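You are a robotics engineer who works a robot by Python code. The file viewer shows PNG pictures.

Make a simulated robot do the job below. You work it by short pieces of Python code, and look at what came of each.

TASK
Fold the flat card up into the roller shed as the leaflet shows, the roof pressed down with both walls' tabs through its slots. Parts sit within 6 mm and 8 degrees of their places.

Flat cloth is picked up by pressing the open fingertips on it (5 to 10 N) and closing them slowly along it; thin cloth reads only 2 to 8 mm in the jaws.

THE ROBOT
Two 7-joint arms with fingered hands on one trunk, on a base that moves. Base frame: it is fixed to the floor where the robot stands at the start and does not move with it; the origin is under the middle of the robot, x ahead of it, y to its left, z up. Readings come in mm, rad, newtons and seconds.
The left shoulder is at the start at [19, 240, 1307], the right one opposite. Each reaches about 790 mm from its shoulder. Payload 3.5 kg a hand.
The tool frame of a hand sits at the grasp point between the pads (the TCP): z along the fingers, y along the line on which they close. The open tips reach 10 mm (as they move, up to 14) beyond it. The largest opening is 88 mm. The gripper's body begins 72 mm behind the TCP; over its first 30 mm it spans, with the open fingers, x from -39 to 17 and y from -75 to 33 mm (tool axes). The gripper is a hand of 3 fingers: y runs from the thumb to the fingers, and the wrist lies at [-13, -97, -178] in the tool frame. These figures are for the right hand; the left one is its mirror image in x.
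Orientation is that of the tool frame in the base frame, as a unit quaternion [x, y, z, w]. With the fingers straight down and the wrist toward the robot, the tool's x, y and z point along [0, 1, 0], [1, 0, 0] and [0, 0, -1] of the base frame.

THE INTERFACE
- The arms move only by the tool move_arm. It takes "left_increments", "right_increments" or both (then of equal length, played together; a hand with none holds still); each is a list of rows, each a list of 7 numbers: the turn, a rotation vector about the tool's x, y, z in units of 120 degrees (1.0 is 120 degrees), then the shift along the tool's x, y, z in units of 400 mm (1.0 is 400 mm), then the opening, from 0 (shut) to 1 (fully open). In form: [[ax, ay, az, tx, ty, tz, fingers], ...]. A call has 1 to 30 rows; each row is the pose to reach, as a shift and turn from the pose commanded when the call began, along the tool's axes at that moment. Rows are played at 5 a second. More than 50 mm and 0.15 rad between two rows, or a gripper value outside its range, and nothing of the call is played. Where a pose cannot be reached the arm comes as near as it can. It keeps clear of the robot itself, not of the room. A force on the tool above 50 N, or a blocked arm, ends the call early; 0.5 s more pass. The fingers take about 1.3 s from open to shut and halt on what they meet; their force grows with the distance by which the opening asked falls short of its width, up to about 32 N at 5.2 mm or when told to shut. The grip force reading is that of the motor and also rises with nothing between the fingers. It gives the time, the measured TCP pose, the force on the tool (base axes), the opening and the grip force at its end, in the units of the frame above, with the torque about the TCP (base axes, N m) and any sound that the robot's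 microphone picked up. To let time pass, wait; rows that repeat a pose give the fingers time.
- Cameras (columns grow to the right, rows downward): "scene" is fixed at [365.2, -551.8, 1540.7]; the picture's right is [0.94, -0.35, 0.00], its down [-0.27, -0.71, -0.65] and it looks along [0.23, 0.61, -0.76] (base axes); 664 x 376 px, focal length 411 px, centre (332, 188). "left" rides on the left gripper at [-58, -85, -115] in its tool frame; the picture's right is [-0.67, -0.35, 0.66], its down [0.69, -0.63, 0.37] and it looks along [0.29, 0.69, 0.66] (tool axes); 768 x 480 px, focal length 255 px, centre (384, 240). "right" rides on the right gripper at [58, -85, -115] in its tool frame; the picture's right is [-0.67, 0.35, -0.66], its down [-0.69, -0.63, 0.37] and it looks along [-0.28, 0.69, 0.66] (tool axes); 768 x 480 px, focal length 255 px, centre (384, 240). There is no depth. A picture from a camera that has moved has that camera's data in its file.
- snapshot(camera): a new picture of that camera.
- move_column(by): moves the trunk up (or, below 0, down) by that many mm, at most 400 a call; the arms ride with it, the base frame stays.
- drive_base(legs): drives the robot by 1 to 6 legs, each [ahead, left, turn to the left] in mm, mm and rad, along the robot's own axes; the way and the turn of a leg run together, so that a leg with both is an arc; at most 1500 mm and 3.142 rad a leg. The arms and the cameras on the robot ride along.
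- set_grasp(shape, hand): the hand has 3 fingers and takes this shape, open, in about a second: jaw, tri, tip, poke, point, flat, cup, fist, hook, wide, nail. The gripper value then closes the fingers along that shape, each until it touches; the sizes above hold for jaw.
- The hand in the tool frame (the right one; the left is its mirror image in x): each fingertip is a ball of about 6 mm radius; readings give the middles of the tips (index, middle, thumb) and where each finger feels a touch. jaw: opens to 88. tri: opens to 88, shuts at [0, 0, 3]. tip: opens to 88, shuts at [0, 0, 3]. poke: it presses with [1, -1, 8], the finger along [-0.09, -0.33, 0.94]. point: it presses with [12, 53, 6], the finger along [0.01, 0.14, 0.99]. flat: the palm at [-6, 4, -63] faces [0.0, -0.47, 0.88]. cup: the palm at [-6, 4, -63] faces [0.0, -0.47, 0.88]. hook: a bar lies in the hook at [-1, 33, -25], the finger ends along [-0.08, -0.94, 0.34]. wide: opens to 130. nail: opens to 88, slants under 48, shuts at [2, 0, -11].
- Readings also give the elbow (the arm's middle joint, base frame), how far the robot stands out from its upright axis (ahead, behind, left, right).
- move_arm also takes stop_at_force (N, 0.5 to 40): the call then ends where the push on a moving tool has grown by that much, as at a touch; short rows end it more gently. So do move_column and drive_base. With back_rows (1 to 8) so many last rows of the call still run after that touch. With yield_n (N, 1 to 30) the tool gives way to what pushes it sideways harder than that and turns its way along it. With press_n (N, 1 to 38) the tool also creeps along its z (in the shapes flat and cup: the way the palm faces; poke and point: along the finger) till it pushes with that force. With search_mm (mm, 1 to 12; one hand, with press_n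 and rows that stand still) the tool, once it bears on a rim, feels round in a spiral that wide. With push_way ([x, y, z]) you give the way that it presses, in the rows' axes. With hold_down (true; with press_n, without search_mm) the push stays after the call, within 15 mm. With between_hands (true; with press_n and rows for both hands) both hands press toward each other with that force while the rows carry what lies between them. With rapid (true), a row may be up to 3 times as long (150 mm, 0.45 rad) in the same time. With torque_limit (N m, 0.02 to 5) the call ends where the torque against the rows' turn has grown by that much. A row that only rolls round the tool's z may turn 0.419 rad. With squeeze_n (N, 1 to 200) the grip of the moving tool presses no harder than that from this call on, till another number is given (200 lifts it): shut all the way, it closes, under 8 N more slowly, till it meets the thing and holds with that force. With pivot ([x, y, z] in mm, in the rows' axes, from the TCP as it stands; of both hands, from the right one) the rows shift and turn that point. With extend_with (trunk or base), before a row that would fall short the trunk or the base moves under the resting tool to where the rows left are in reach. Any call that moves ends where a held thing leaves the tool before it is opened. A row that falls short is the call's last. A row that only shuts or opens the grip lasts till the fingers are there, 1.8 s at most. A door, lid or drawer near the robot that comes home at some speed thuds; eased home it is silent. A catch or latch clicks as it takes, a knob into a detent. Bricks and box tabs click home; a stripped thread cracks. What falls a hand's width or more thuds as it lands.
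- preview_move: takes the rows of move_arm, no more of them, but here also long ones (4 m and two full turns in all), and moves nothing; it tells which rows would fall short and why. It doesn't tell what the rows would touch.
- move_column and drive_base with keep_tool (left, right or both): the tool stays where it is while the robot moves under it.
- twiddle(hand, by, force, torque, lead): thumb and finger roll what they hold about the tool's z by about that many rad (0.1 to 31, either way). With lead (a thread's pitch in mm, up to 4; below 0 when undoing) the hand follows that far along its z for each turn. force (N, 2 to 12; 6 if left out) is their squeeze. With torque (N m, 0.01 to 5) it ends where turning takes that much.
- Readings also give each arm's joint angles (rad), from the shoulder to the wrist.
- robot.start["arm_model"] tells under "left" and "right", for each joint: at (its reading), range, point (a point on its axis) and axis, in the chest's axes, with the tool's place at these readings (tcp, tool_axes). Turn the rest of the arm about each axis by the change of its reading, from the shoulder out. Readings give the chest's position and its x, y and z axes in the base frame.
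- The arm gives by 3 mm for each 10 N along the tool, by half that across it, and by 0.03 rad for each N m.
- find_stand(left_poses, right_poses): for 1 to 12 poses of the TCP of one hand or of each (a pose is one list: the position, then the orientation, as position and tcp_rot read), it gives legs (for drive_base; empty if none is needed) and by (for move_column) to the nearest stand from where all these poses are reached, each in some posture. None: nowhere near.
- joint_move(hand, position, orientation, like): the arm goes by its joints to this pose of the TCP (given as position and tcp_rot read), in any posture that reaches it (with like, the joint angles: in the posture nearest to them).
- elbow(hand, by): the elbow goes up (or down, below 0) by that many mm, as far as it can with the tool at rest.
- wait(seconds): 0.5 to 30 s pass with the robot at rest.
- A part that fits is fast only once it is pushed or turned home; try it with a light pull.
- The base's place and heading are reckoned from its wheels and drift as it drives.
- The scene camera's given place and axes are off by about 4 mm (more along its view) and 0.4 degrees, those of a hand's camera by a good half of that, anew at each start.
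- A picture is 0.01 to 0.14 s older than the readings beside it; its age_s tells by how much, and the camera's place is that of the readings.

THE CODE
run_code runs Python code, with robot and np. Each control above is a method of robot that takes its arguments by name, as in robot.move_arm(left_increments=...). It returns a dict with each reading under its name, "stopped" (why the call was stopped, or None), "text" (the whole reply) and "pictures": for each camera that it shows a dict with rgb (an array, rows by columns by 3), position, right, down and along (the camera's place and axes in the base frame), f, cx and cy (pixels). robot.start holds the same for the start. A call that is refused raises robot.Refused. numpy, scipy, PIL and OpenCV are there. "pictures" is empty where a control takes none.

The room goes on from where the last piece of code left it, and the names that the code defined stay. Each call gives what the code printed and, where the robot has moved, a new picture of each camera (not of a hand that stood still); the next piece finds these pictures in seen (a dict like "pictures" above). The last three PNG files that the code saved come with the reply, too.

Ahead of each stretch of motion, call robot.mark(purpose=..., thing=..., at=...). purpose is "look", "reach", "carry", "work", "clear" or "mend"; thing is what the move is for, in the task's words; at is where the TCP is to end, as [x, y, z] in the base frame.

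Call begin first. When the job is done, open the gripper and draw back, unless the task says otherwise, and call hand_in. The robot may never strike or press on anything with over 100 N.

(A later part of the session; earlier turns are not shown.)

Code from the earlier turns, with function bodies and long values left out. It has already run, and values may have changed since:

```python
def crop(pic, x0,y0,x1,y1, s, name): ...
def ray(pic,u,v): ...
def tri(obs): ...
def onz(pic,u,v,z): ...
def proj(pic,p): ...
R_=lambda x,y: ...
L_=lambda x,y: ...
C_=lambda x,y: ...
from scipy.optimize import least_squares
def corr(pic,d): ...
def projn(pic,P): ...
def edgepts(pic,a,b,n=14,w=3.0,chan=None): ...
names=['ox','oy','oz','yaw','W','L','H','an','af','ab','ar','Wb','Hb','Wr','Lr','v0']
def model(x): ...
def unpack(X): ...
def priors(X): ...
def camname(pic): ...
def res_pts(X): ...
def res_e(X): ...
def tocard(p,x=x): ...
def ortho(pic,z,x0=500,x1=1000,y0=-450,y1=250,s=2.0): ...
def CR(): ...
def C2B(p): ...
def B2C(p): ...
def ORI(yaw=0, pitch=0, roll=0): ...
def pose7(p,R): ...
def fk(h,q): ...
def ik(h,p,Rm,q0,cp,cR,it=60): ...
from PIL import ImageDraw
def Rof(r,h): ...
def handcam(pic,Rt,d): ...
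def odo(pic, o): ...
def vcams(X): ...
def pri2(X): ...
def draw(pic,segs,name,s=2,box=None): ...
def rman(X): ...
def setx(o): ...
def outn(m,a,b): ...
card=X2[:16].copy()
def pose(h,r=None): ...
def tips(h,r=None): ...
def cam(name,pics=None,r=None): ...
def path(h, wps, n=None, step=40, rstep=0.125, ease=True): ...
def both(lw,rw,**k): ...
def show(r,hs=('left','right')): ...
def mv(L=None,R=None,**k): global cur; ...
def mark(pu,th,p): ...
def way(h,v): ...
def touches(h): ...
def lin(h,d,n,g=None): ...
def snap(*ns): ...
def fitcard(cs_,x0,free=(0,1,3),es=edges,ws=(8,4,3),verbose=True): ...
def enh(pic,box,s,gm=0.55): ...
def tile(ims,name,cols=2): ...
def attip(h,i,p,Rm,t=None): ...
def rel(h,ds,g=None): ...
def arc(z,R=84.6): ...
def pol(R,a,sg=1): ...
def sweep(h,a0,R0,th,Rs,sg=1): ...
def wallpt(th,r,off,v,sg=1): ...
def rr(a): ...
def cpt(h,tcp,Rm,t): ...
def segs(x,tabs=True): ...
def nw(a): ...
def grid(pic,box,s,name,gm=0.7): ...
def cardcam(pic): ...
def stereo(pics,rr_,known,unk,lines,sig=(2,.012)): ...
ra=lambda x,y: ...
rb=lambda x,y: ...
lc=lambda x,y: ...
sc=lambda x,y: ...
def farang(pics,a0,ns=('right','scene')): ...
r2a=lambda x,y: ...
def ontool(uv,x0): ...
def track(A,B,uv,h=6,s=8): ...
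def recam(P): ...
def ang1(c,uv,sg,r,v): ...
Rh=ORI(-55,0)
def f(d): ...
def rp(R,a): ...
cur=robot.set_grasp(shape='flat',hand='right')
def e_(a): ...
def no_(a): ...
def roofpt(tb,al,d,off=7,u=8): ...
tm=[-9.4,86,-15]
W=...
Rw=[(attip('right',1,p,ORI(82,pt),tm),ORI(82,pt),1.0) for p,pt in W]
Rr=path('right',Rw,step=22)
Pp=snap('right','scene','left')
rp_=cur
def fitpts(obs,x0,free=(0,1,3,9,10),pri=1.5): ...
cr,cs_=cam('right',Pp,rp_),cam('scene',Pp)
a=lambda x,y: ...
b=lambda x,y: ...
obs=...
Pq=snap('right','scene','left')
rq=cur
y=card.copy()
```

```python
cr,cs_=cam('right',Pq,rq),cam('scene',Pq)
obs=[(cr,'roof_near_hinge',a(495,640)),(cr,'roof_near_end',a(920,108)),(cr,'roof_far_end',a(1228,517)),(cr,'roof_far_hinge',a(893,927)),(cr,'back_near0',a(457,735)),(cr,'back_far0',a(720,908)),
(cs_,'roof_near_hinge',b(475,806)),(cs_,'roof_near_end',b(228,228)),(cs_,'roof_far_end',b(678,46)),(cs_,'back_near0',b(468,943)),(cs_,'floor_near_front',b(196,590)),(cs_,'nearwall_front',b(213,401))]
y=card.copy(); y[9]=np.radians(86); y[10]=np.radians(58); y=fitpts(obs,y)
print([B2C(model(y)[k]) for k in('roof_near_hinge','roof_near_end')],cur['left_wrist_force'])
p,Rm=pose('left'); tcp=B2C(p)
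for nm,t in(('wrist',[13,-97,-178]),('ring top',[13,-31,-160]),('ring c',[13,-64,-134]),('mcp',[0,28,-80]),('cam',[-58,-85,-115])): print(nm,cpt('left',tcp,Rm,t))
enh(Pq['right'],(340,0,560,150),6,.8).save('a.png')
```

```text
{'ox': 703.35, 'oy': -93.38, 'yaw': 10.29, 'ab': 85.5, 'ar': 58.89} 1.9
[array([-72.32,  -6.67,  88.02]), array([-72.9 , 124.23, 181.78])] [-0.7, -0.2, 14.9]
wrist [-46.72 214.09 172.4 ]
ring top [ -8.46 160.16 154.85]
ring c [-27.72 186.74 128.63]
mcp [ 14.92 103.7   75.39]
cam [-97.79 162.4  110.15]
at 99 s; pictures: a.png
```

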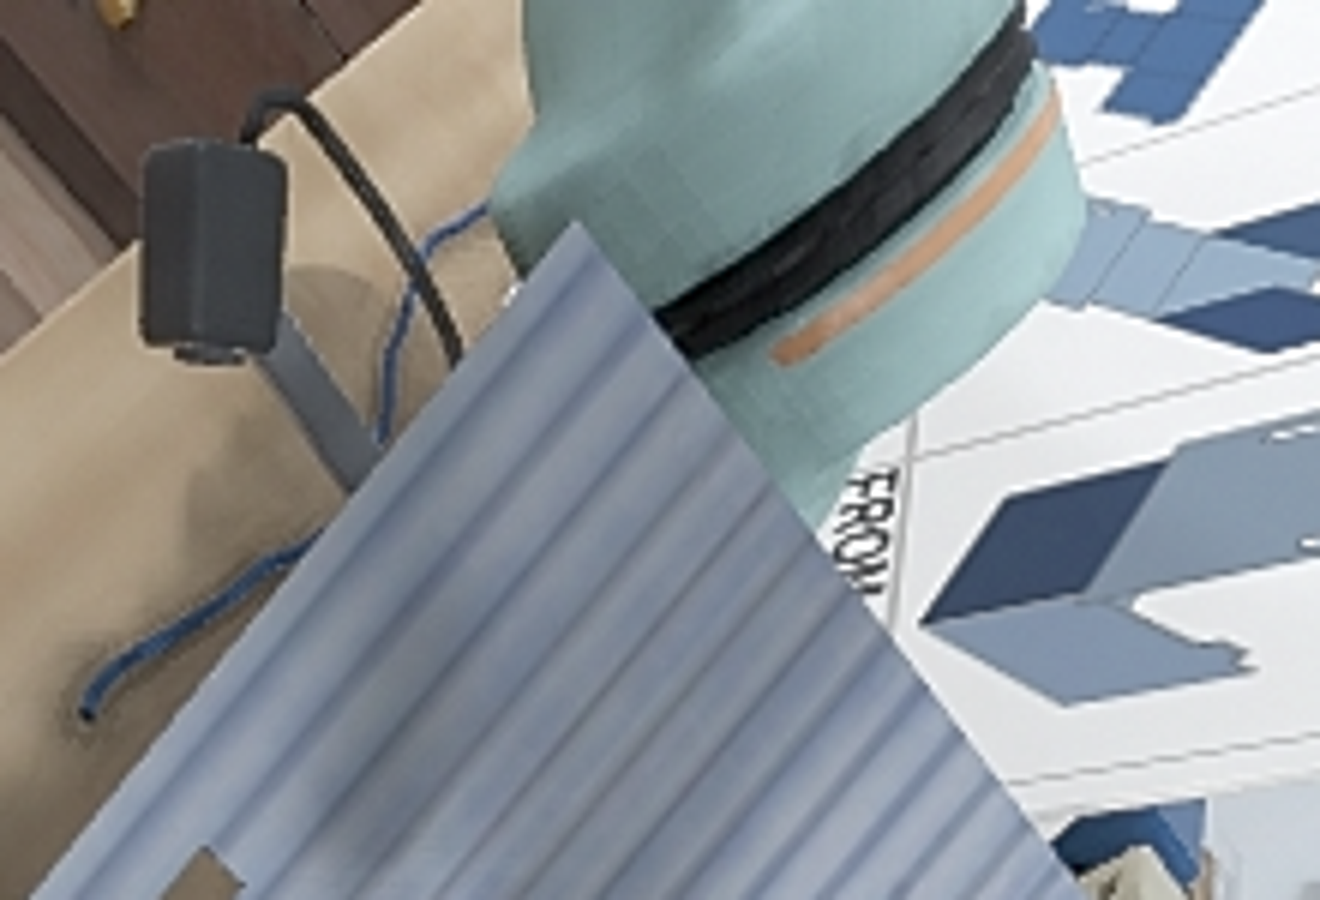

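```python
card[0],card[1],card[3]=703.3,-93.8,np.radians(10.2)
p0=B2C(pose('left')[0])
Lw=[(p0+[0,1,9],Rh,0),([-17,152,18],Rh,0),([-45,186,42],Rh,0),([-85,210,68],Rh,0),([-125,218,85],Rh,0)]
Lr=path('left',Lw,step=20); print(len(Lr),robot.preview_move(left_increments=Lr)['text'])
mark('clear','floor of the shed',Lw[-1][0])
mv(L=Lr); show(cur,['right'])
Pr=snap('right','scene','left'); rr_=cur
draw(cam('right',Pr),segs(y),'a.png',s=3,box=(130,0,560,380)); draw(cam('scene',Pr),segs(y),'b.png',s=8,box=(320,120,470,270)); draw(cam('left',Pr),segs(y),'c.png',s=4,box=(200,0,560,320))
```

```text
13 every row is in reach
left fingertips at the last pose, as now bent (base frame): [[539.0, 94.0, 852.0], [544.0, 105.0, 891.0], [537.0, 102.0, 854.0]]
t 102.5 stopped: None {}
left tcp [-126.4   218.54   79.5 ] F [-0.17 -0.38 -0.2 ] w 0.2 gf 31.8 tips [[-128.4, 214.5, 91.2], [-122.0, 224.2, 128.4], [-128.9, 221.5, 92.1]] {}
  | right_touch: [-, [-6.4, 95.7, -16.2], -]
  | left joints allow a turn about the tool's z of: [4.189, 0.0]
t 102.5 stopped: None {}
right tcp [-12.64 -38.06 132.  ] F [ 0.12 -1.04  0.1 ] w 0.1 gf 0.2 tips [[-10.0, 45.8, 138.7], [9.6, 51.5, 134.0], [-37.9, 20.1, 163.2]] {'right_touch': [None, [-6.4, 95.7, -16.2], None]}
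  | right_touch: [-, [-6.4, 95.7, -16.2], -]
  | left joints allow a turn about the tool's z of: [4.189, 0.0]
at 103 s; pictures: scene, left, a.png, b.png, c.png
```

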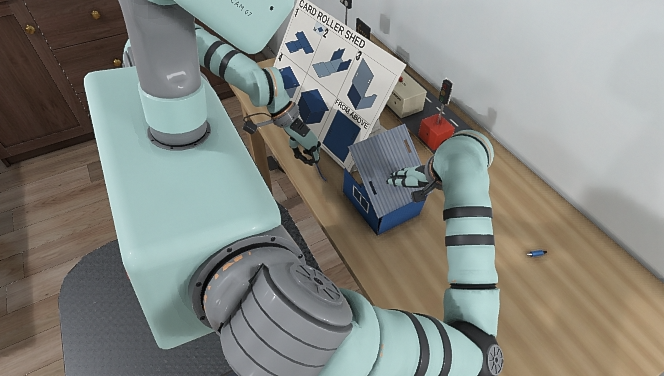

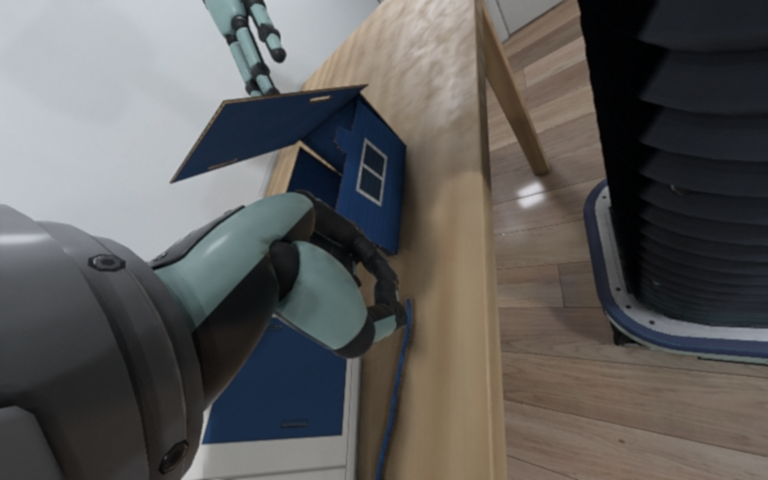

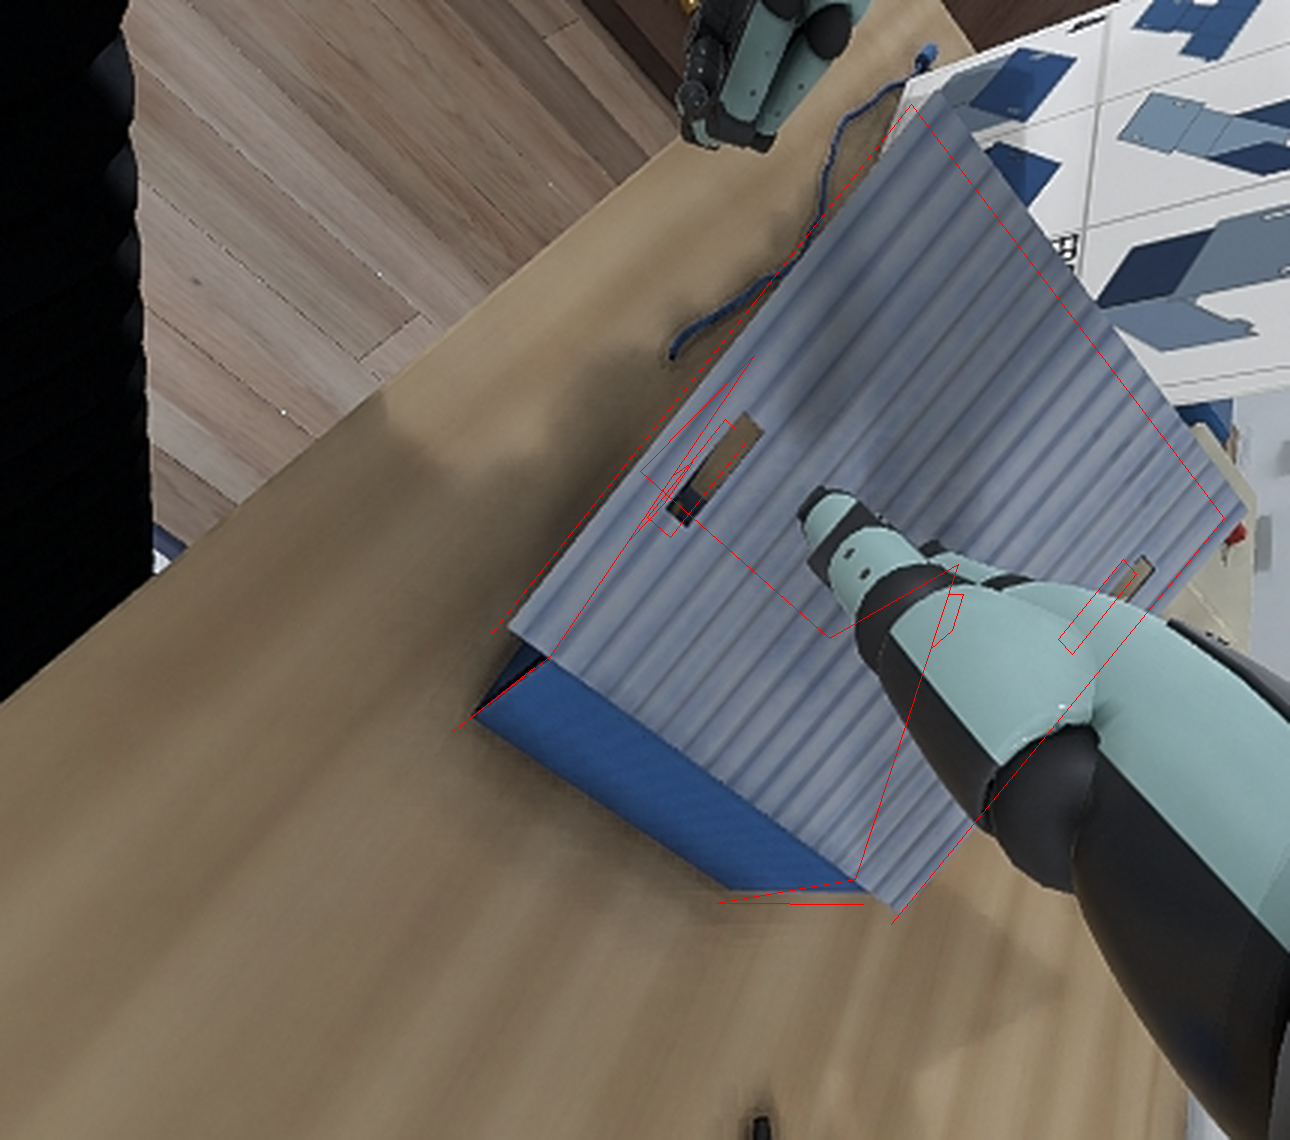

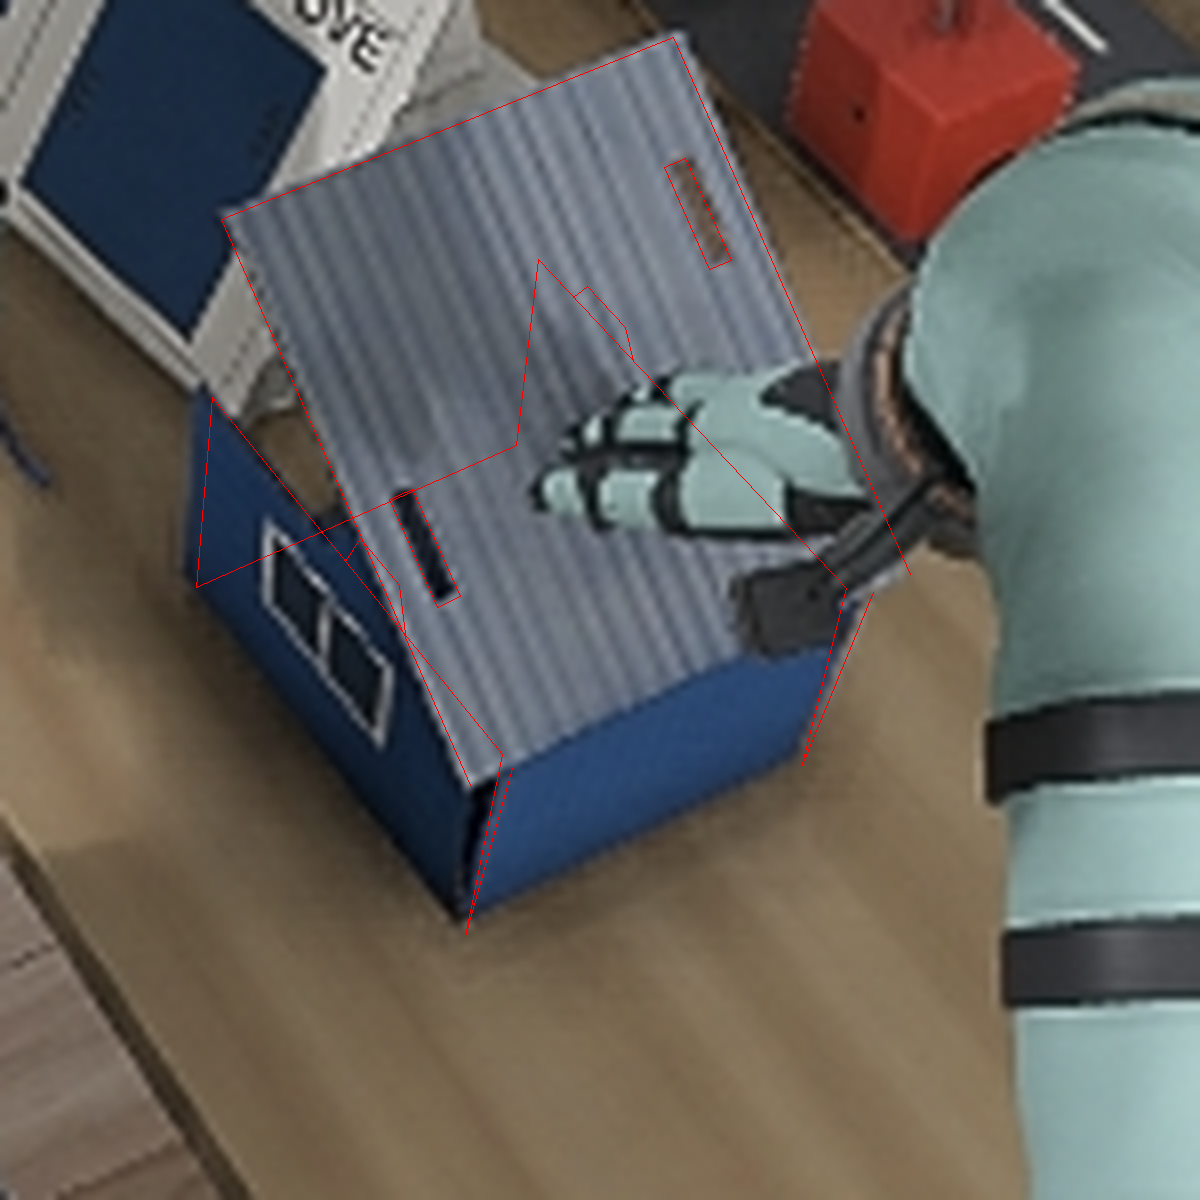

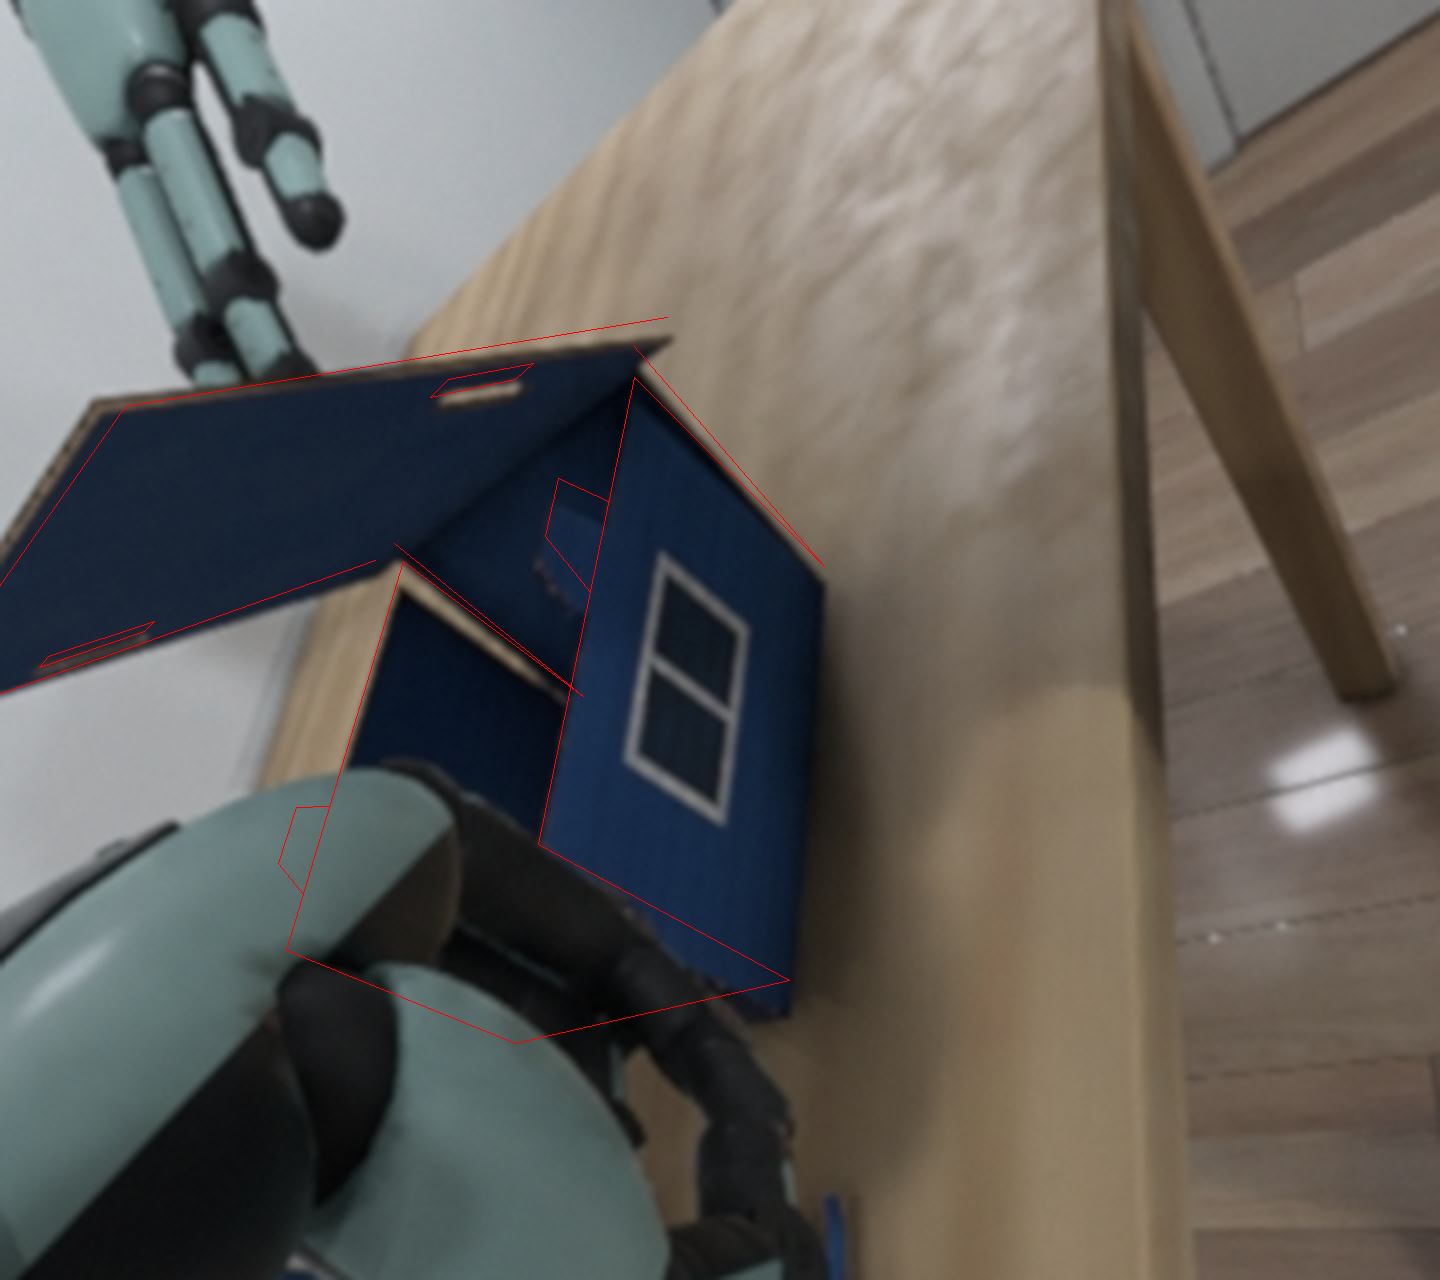

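```python
cr,cs_,cl=cam('right',Pr,rr_),cam('scene',Pr),cam('left',Pr,rr_)
c=lambda x,y:(200+x/4,y/4)
obs=[(cr,'roof_near_hinge',a(508,629)),(cr,'roof_near_end',a(937,92)),(cr,'roof_far_end',a(1247,505)),(cr,'roof_far_hinge',a(899,910)),(cr,'back_near0',a(471,717)),(cr,'back_far0',a(731,889)),
(cs_,'roof_near_hinge',b(470,789)),(cs_,'roof_near_end',b(220,210)),(cs_,'roof_far_end',b(682,30)),(cs_,'back_near0',b(458,922)),(cs_,'floor_near_front',b(183,570)),(cs_,'nearwall_front',b(200,383)),
(cl,'roof_near_hinge',c(674,338)),(cl,'roof_near_end',c(93,401)),(cl,'floor_near_back',c(826,582)),(cl,'floor_near_front',c(791,1017)),(cl,'nearwall_back',c(640,398)),(cl,'farwall_back',c(400,588))]
y=card.copy(); y[9]=np.radians(82); y[10]=np.radians(60); y=fitpts(obs,y)
card[0],card[1],card[3],card[9],card[10]=y[0],y[1],y[3],y[9],y[10]
tm=cur['right_fingertips'][1]; t0=tips('right')[1]; tb,al=np.degrees(y[9]),np.degrees(y[10])
h=np.array([0,0,-.9])+88.3*e_(tb); d0=(t0-h)@e_(tb+al); off=(t0-h)@no_(tb+al); print(t0,d0,off)
W=[(roofpt(tb+1,al+6,d0+1,off,t0[0]),12),(roofpt(85,70,d0+3,off,t0[0]),15),(roofpt(90,70,d0+5,off,t0[0]),18)]
Rw=[(attip('right',1,p,ORI(82,pt),tm),ORI(82,pt),1.0) for p,pt in W]; print([p for p,_ in W])
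mark('work','fold the roof down',Rw[-1][0])
mv(R=path('right',Rw,step=8,rstep=.04)); print(touches('right'))
Ps=snap('right','scene','left'); rs_=cur; y=card.copy(); y[9]=np.radians(90); y[10]=np.radians(70)
draw(cam('right',Ps),segs(y),'a.png',s=3,box=(130,0,560,380)); draw(cam('scene',Ps),segs(y),'b.png',s=8,box=(320,120,470,270)); draw(cam('left',Ps),segs(y),'c.png',s=6,box=(180,70,430,270))
```

```text
{'ox': 702.54, 'oy': -84.71, 'yaw': 10.41, 'ab': 83.58, 'ar': 58.62} 2.9
[  8.87  42.38 133.96] 70.17679497249658 5.168935741699614
[array([  8.87,  50.12, 127.91]), array([  8.87,  56.44, 122.67]), array([  8.87,  68.88, 117.97])]
t 106.2 stopped: None {}
right tcp [-12.48 -23.42 127.9 ] F [-0.07 -0.39  1.3 ] w 0.1 gf 0.1 tips [[-10.5, 60.6, 123.1], [8.1, 63.0, 115.6], [-37.8, 38.3, 151.2]] {'right_touch': [None, [-5.3, 93.4, -13.6], None]}
  | right_touch: [-, [-5.3, 93.4, -13.6], -]
  | right joints allow a turn about the tool's z of: [1.222, -1.396]
[None, [5.7, 68.0, 112.2], None]
at 107 s; pictures: scene, right, a.png, b.png, c.png
```

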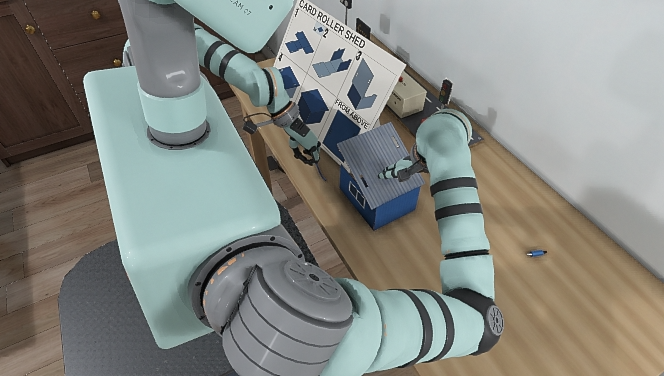

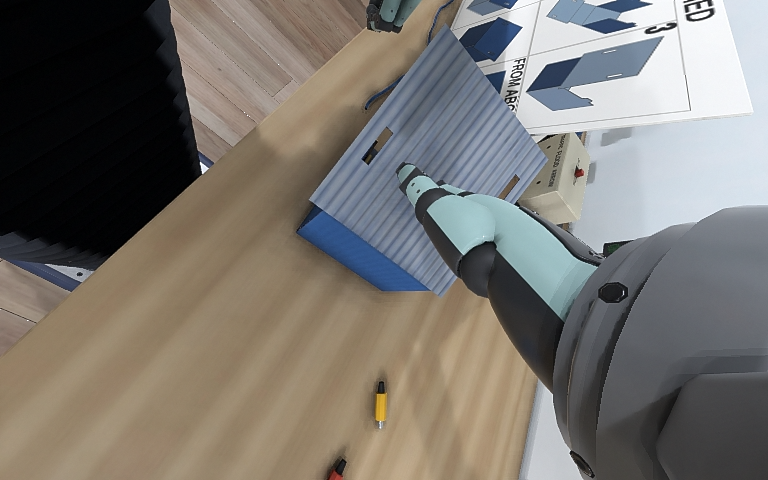

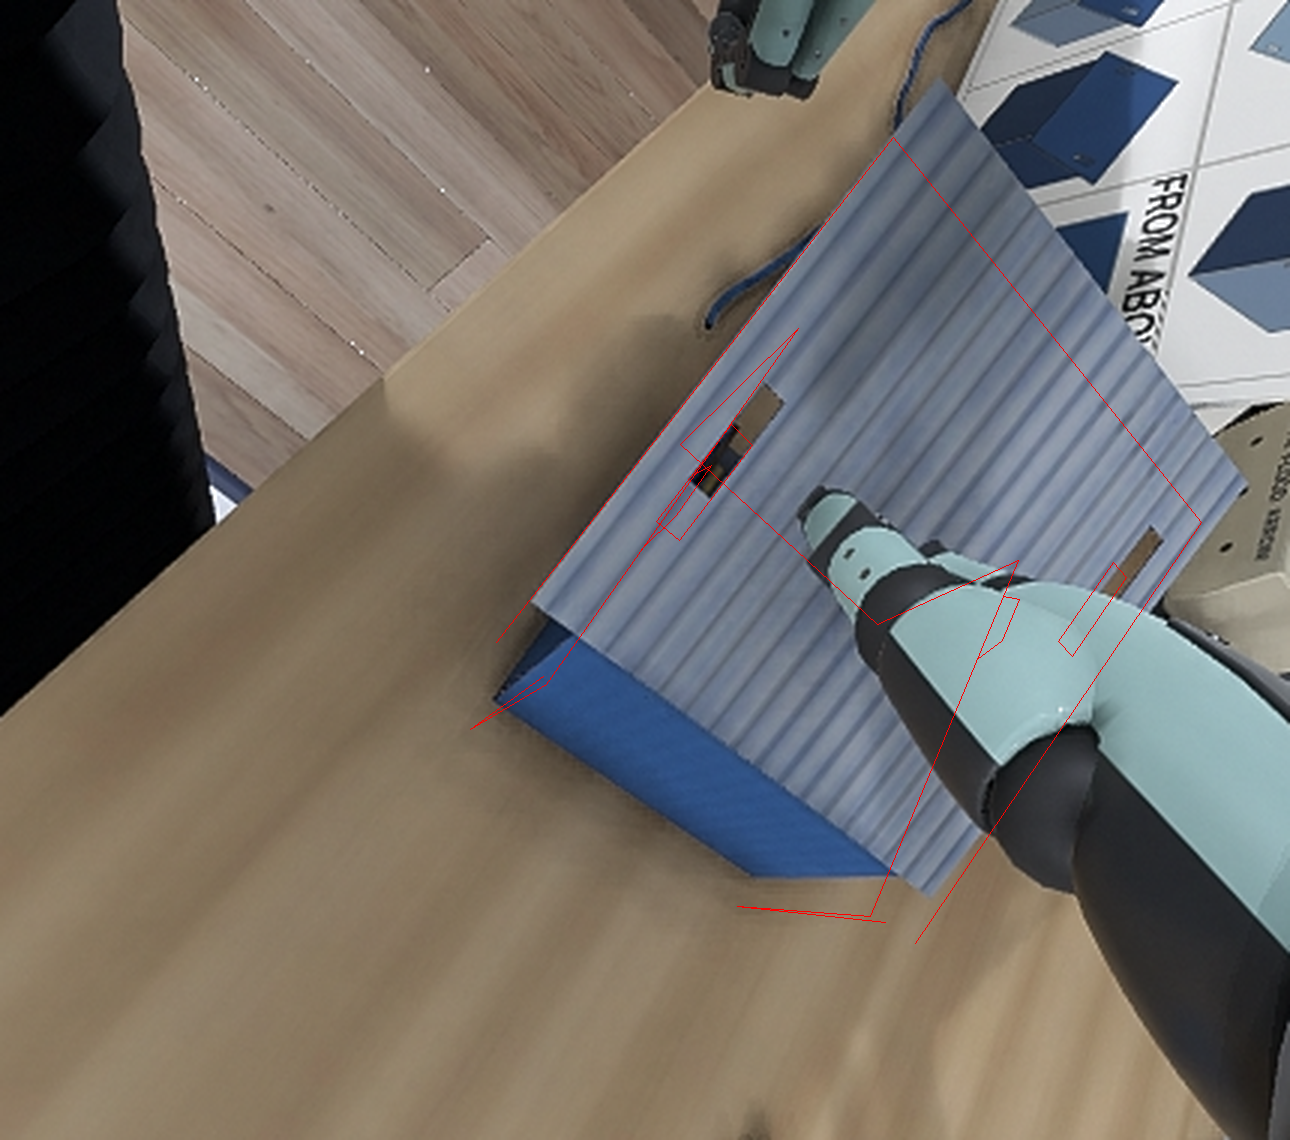

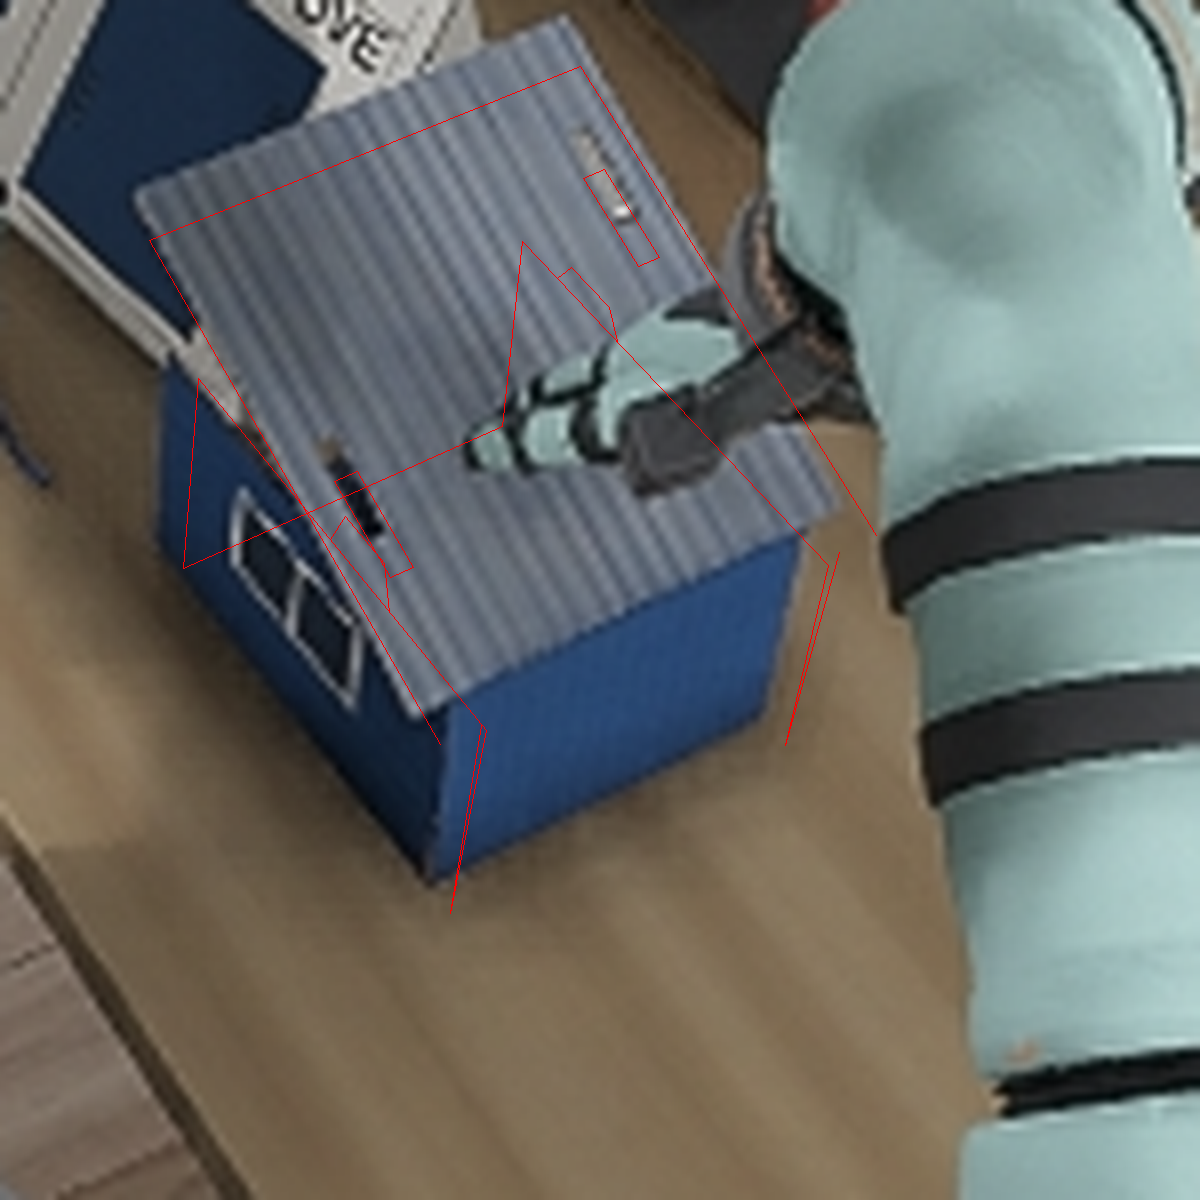

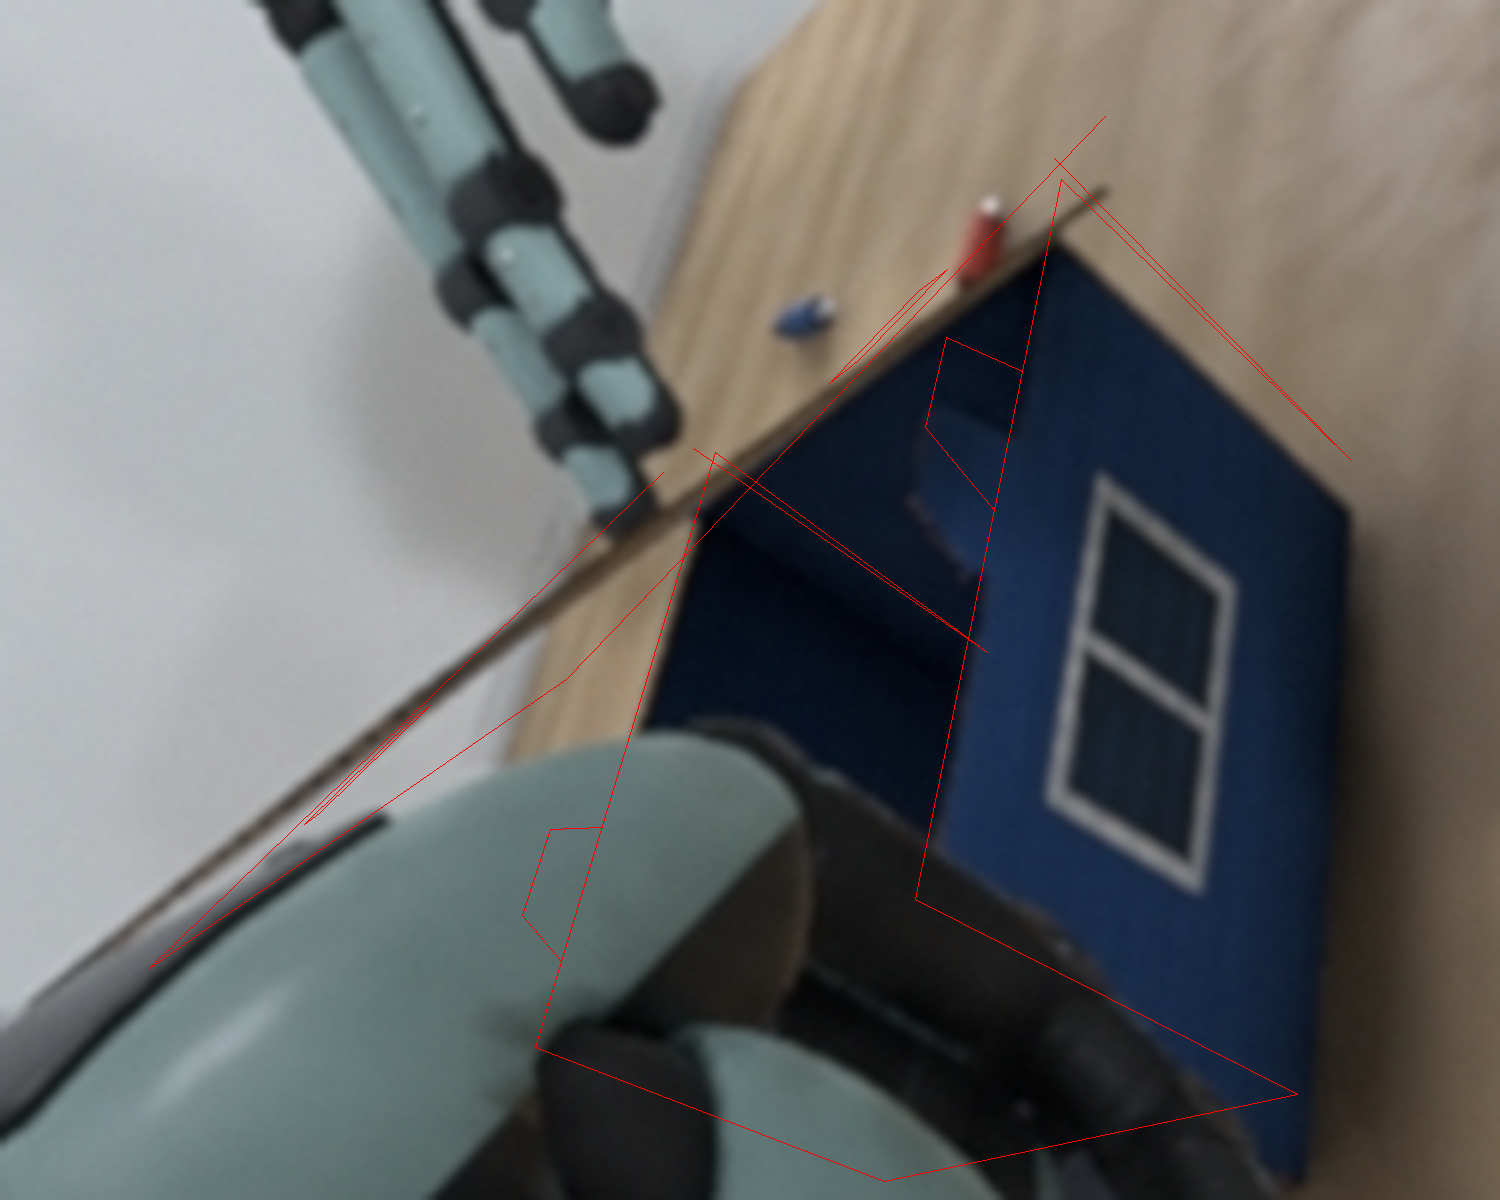

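```python
cr,cs_,cl=cam('right',Ps,rs_),cam('scene',Ps),cam('left',Ps,rs_)
c=lambda x,y:(180+x/6,70+y/6)
obs=[(cr,'roof_near_hinge',a(531,601)),(cr,'roof_near_end',a(941,76)),(cr,'roof_far_end',a(1249,487)),(cr,'roof_far_hinge',a(930,898)),(cr,'back_near0',a(493,700)),(cr,'back_far0',a(752,877)),
(cs_,'roof_near_hinge',b(412,720)),(cs_,'roof_near_end',b(133,192)),(cs_,'roof_far_end',b(568,14)),(cs_,'roof_far_hinge',b(843,510)),(cs_,'back_near0',b(430,886)),(cs_,'back_far0',b(760,722)),(cs_,'floor_near_front',b(157,541)),(cs_,'nearwall_front',b(171,352)),
(cl,'roof_near_hinge',c(1108,190)),(cl,'floor_near_back',c(1353,512)),(cl,'nearwall_back',c(1058,243))]
y=card.copy(); y[1]+=14; y[9]=np.radians(90); y[10]=np.radians(66); y=fitpts(obs,y)
card[0],card[1],card[3],card[9],card[10]=y[0],y[1],y[3],y[9],y[10]
print(tips('right'))
def both2(pic,box,s,x):
    im=enh(pic,box,s,.6); im2=im.copy(); d=ImageDraw.Draw(im2)
    for A,B in segs(x):
        uv=(projn(pic,[A,B])-box[:2])*s; d.line([tuple(uv[0]),tuple(uv[1])],fill='red')
    return [im,im2]
tile(both2(cr,(345,115,405,175),14,y)+both2(cr,(285,190,345,250),14,y),'a.png')
tile(both2(cl,(290,90,380,220),9,y),'b.png')
```

```text
{'ox': 700.61, 'oy': -71.89, 'yaw': 10.7, 'ab': 90.85, 'ar': 63.6} 1.2
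[[-10.69  47.66 123.12]
 [  7.93  49.96 115.64]
 [-38.14  25.53 151.2 ]]
at 107 s; pictures: a.png, b.png
```

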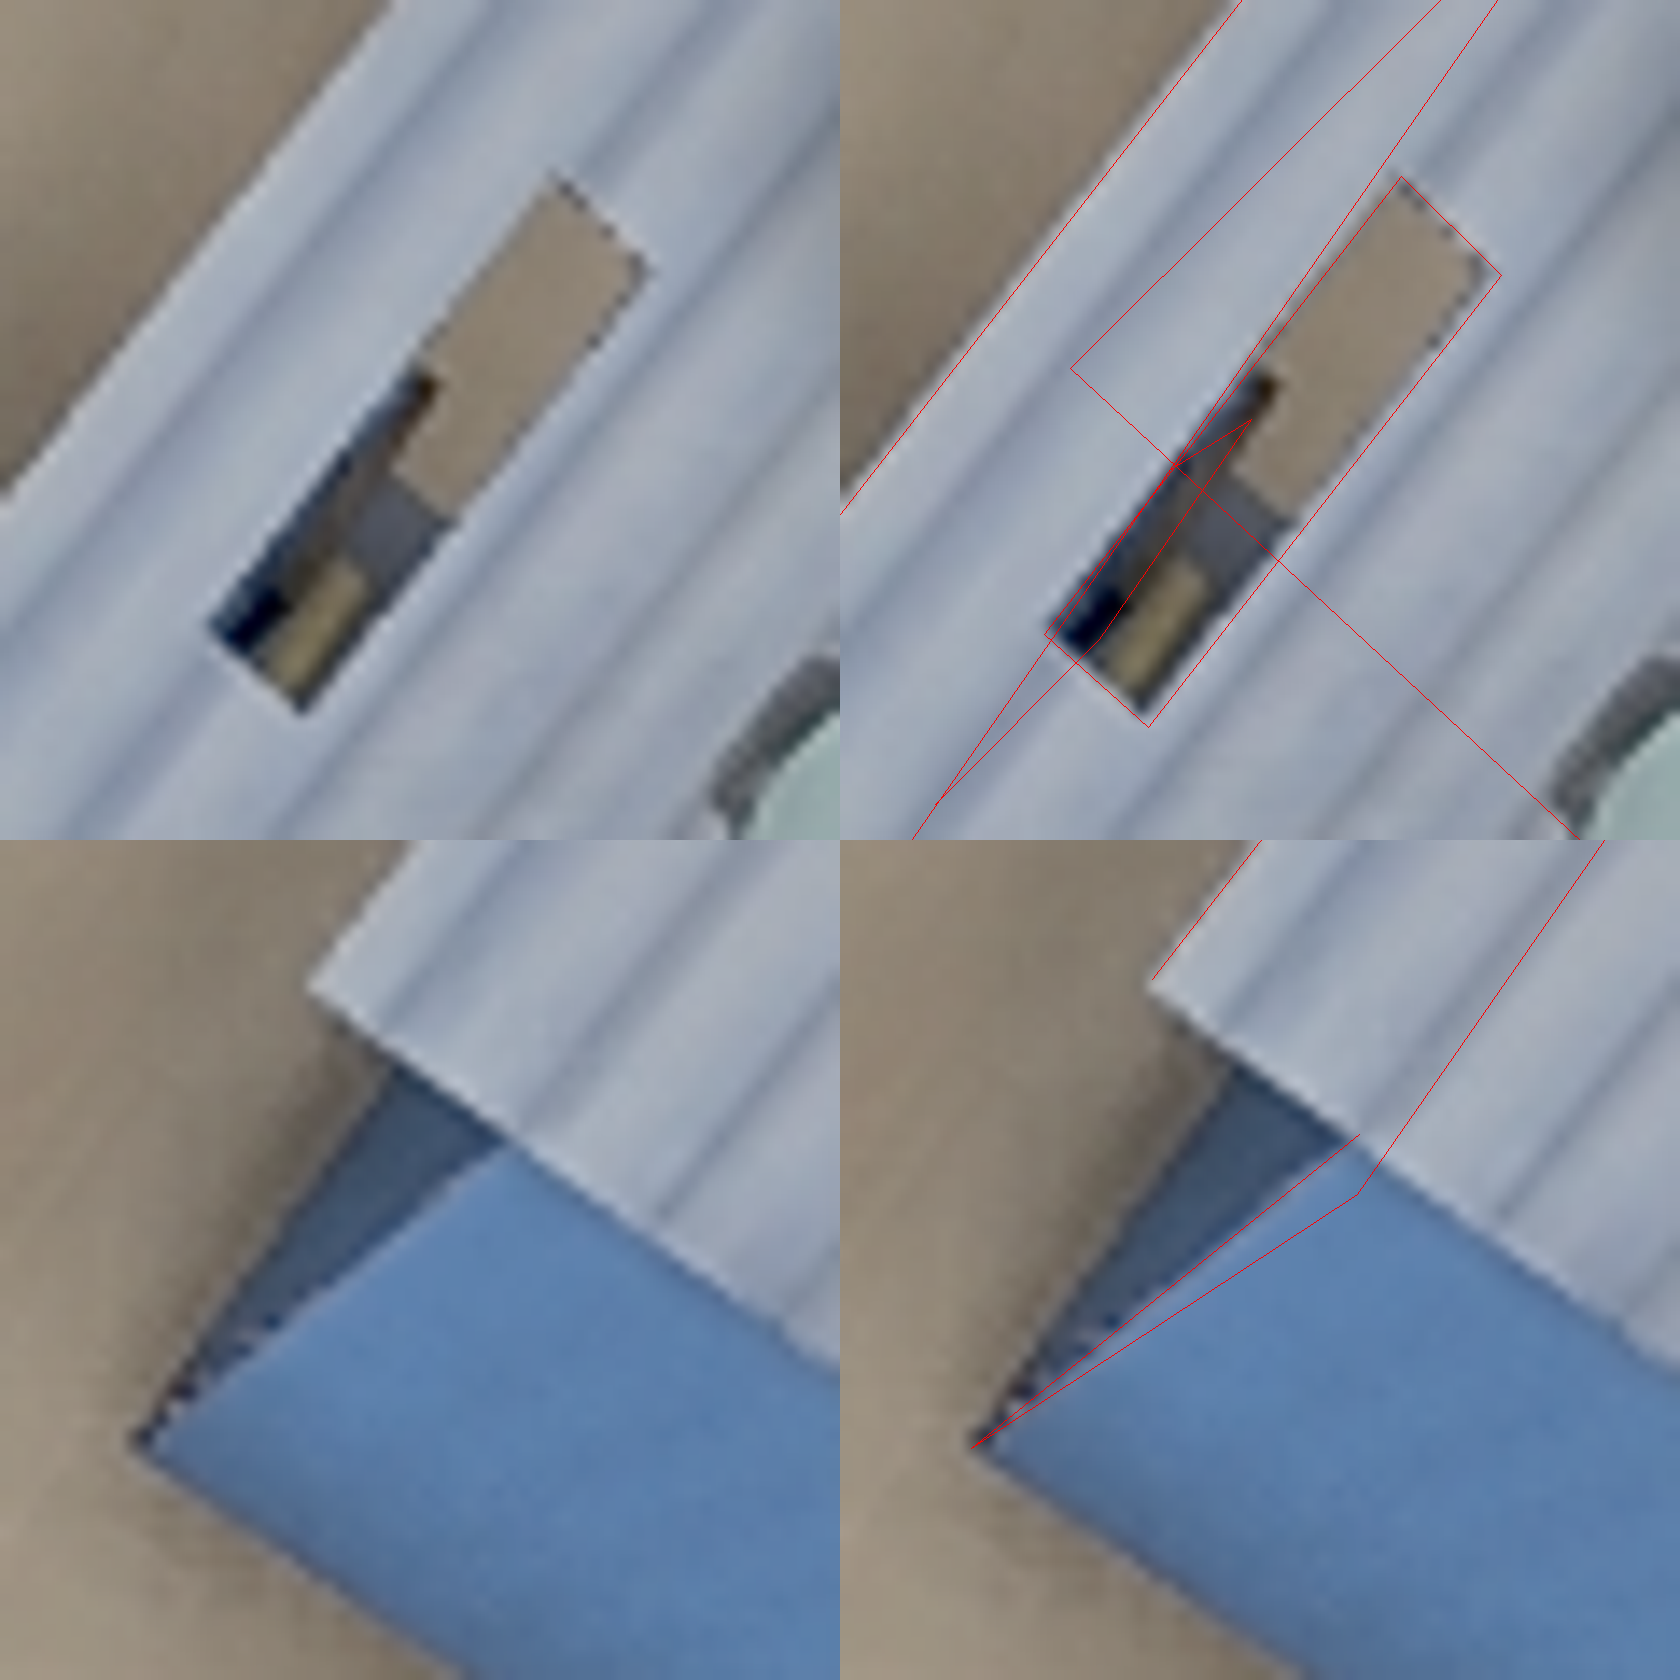

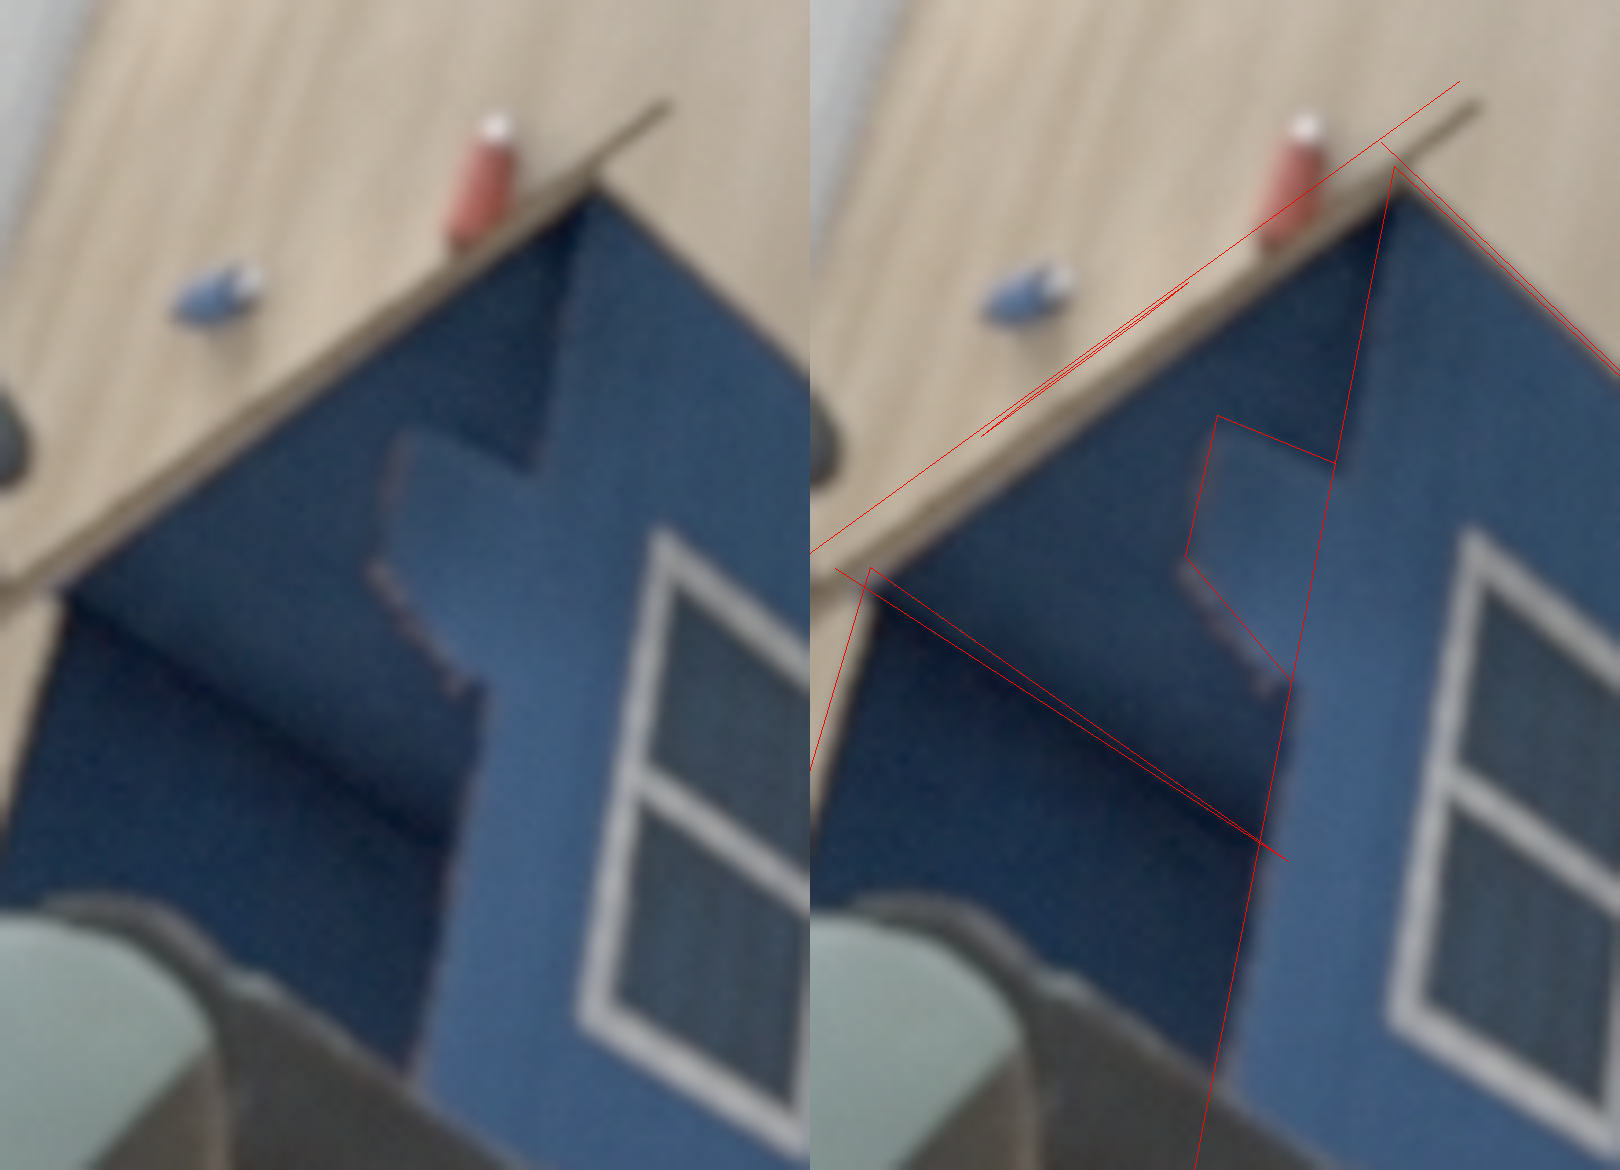

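```python
def ball(be): be=np.radians(be); return np.array([0,56.8*np.cos(be)-6.1*np.sin(be),56.8*np.sin(be)+6.1*np.cos(be)])
ds=[ball(be)-ball(25.5)+[0,bi,0] for be,bi in((22,.2),(17,.6),(12.5,1),(8.5,1.3),(5.5,1.5))]
mark('work','fold the roof down onto the tabs',B2C(pose('right')[0])+ds[-1])
mv(R=rel('right',ds),stop_at_force=3); print(touches('right'))
Pt=snap('right','scene','left'); rt=cur; y=card.copy(); y[9]=np.radians(90); y[10]=np.radians(84.5)
tile(both2(cam('right',Pt),(280,10,560,310),3,y),'a.png'); tile(both2(cam('scene',Pt),(325,130,435,235),8,y),'b.png'); tile(both2(cam('left',Pt),(240,80,410,270),5,y),'c.png')
```

```text
t 108.8 stopped: None {}
right tcp [-14.26 -26.93 110.  ] F [ 0.34 -0.37  1.6 ] w 0.1 gf 0.0 tips [[-11.9, 57.0, 105.4], [7.9, 62.9, 100.4], [-39.4, 34.9, 133.3]] {'right_touch': [None, [-8.2, 91.6, -15.4], None]}
  | right_touch: [-, [-8.2, 91.6, -15.4], -]
  | right joints allow a turn about the tool's z of: [1.222, -1.571]
[None, [7.1, 62.9, 96.8], None]
at 110 s; pictures: scene, right, a.png, b.png, c.png
```

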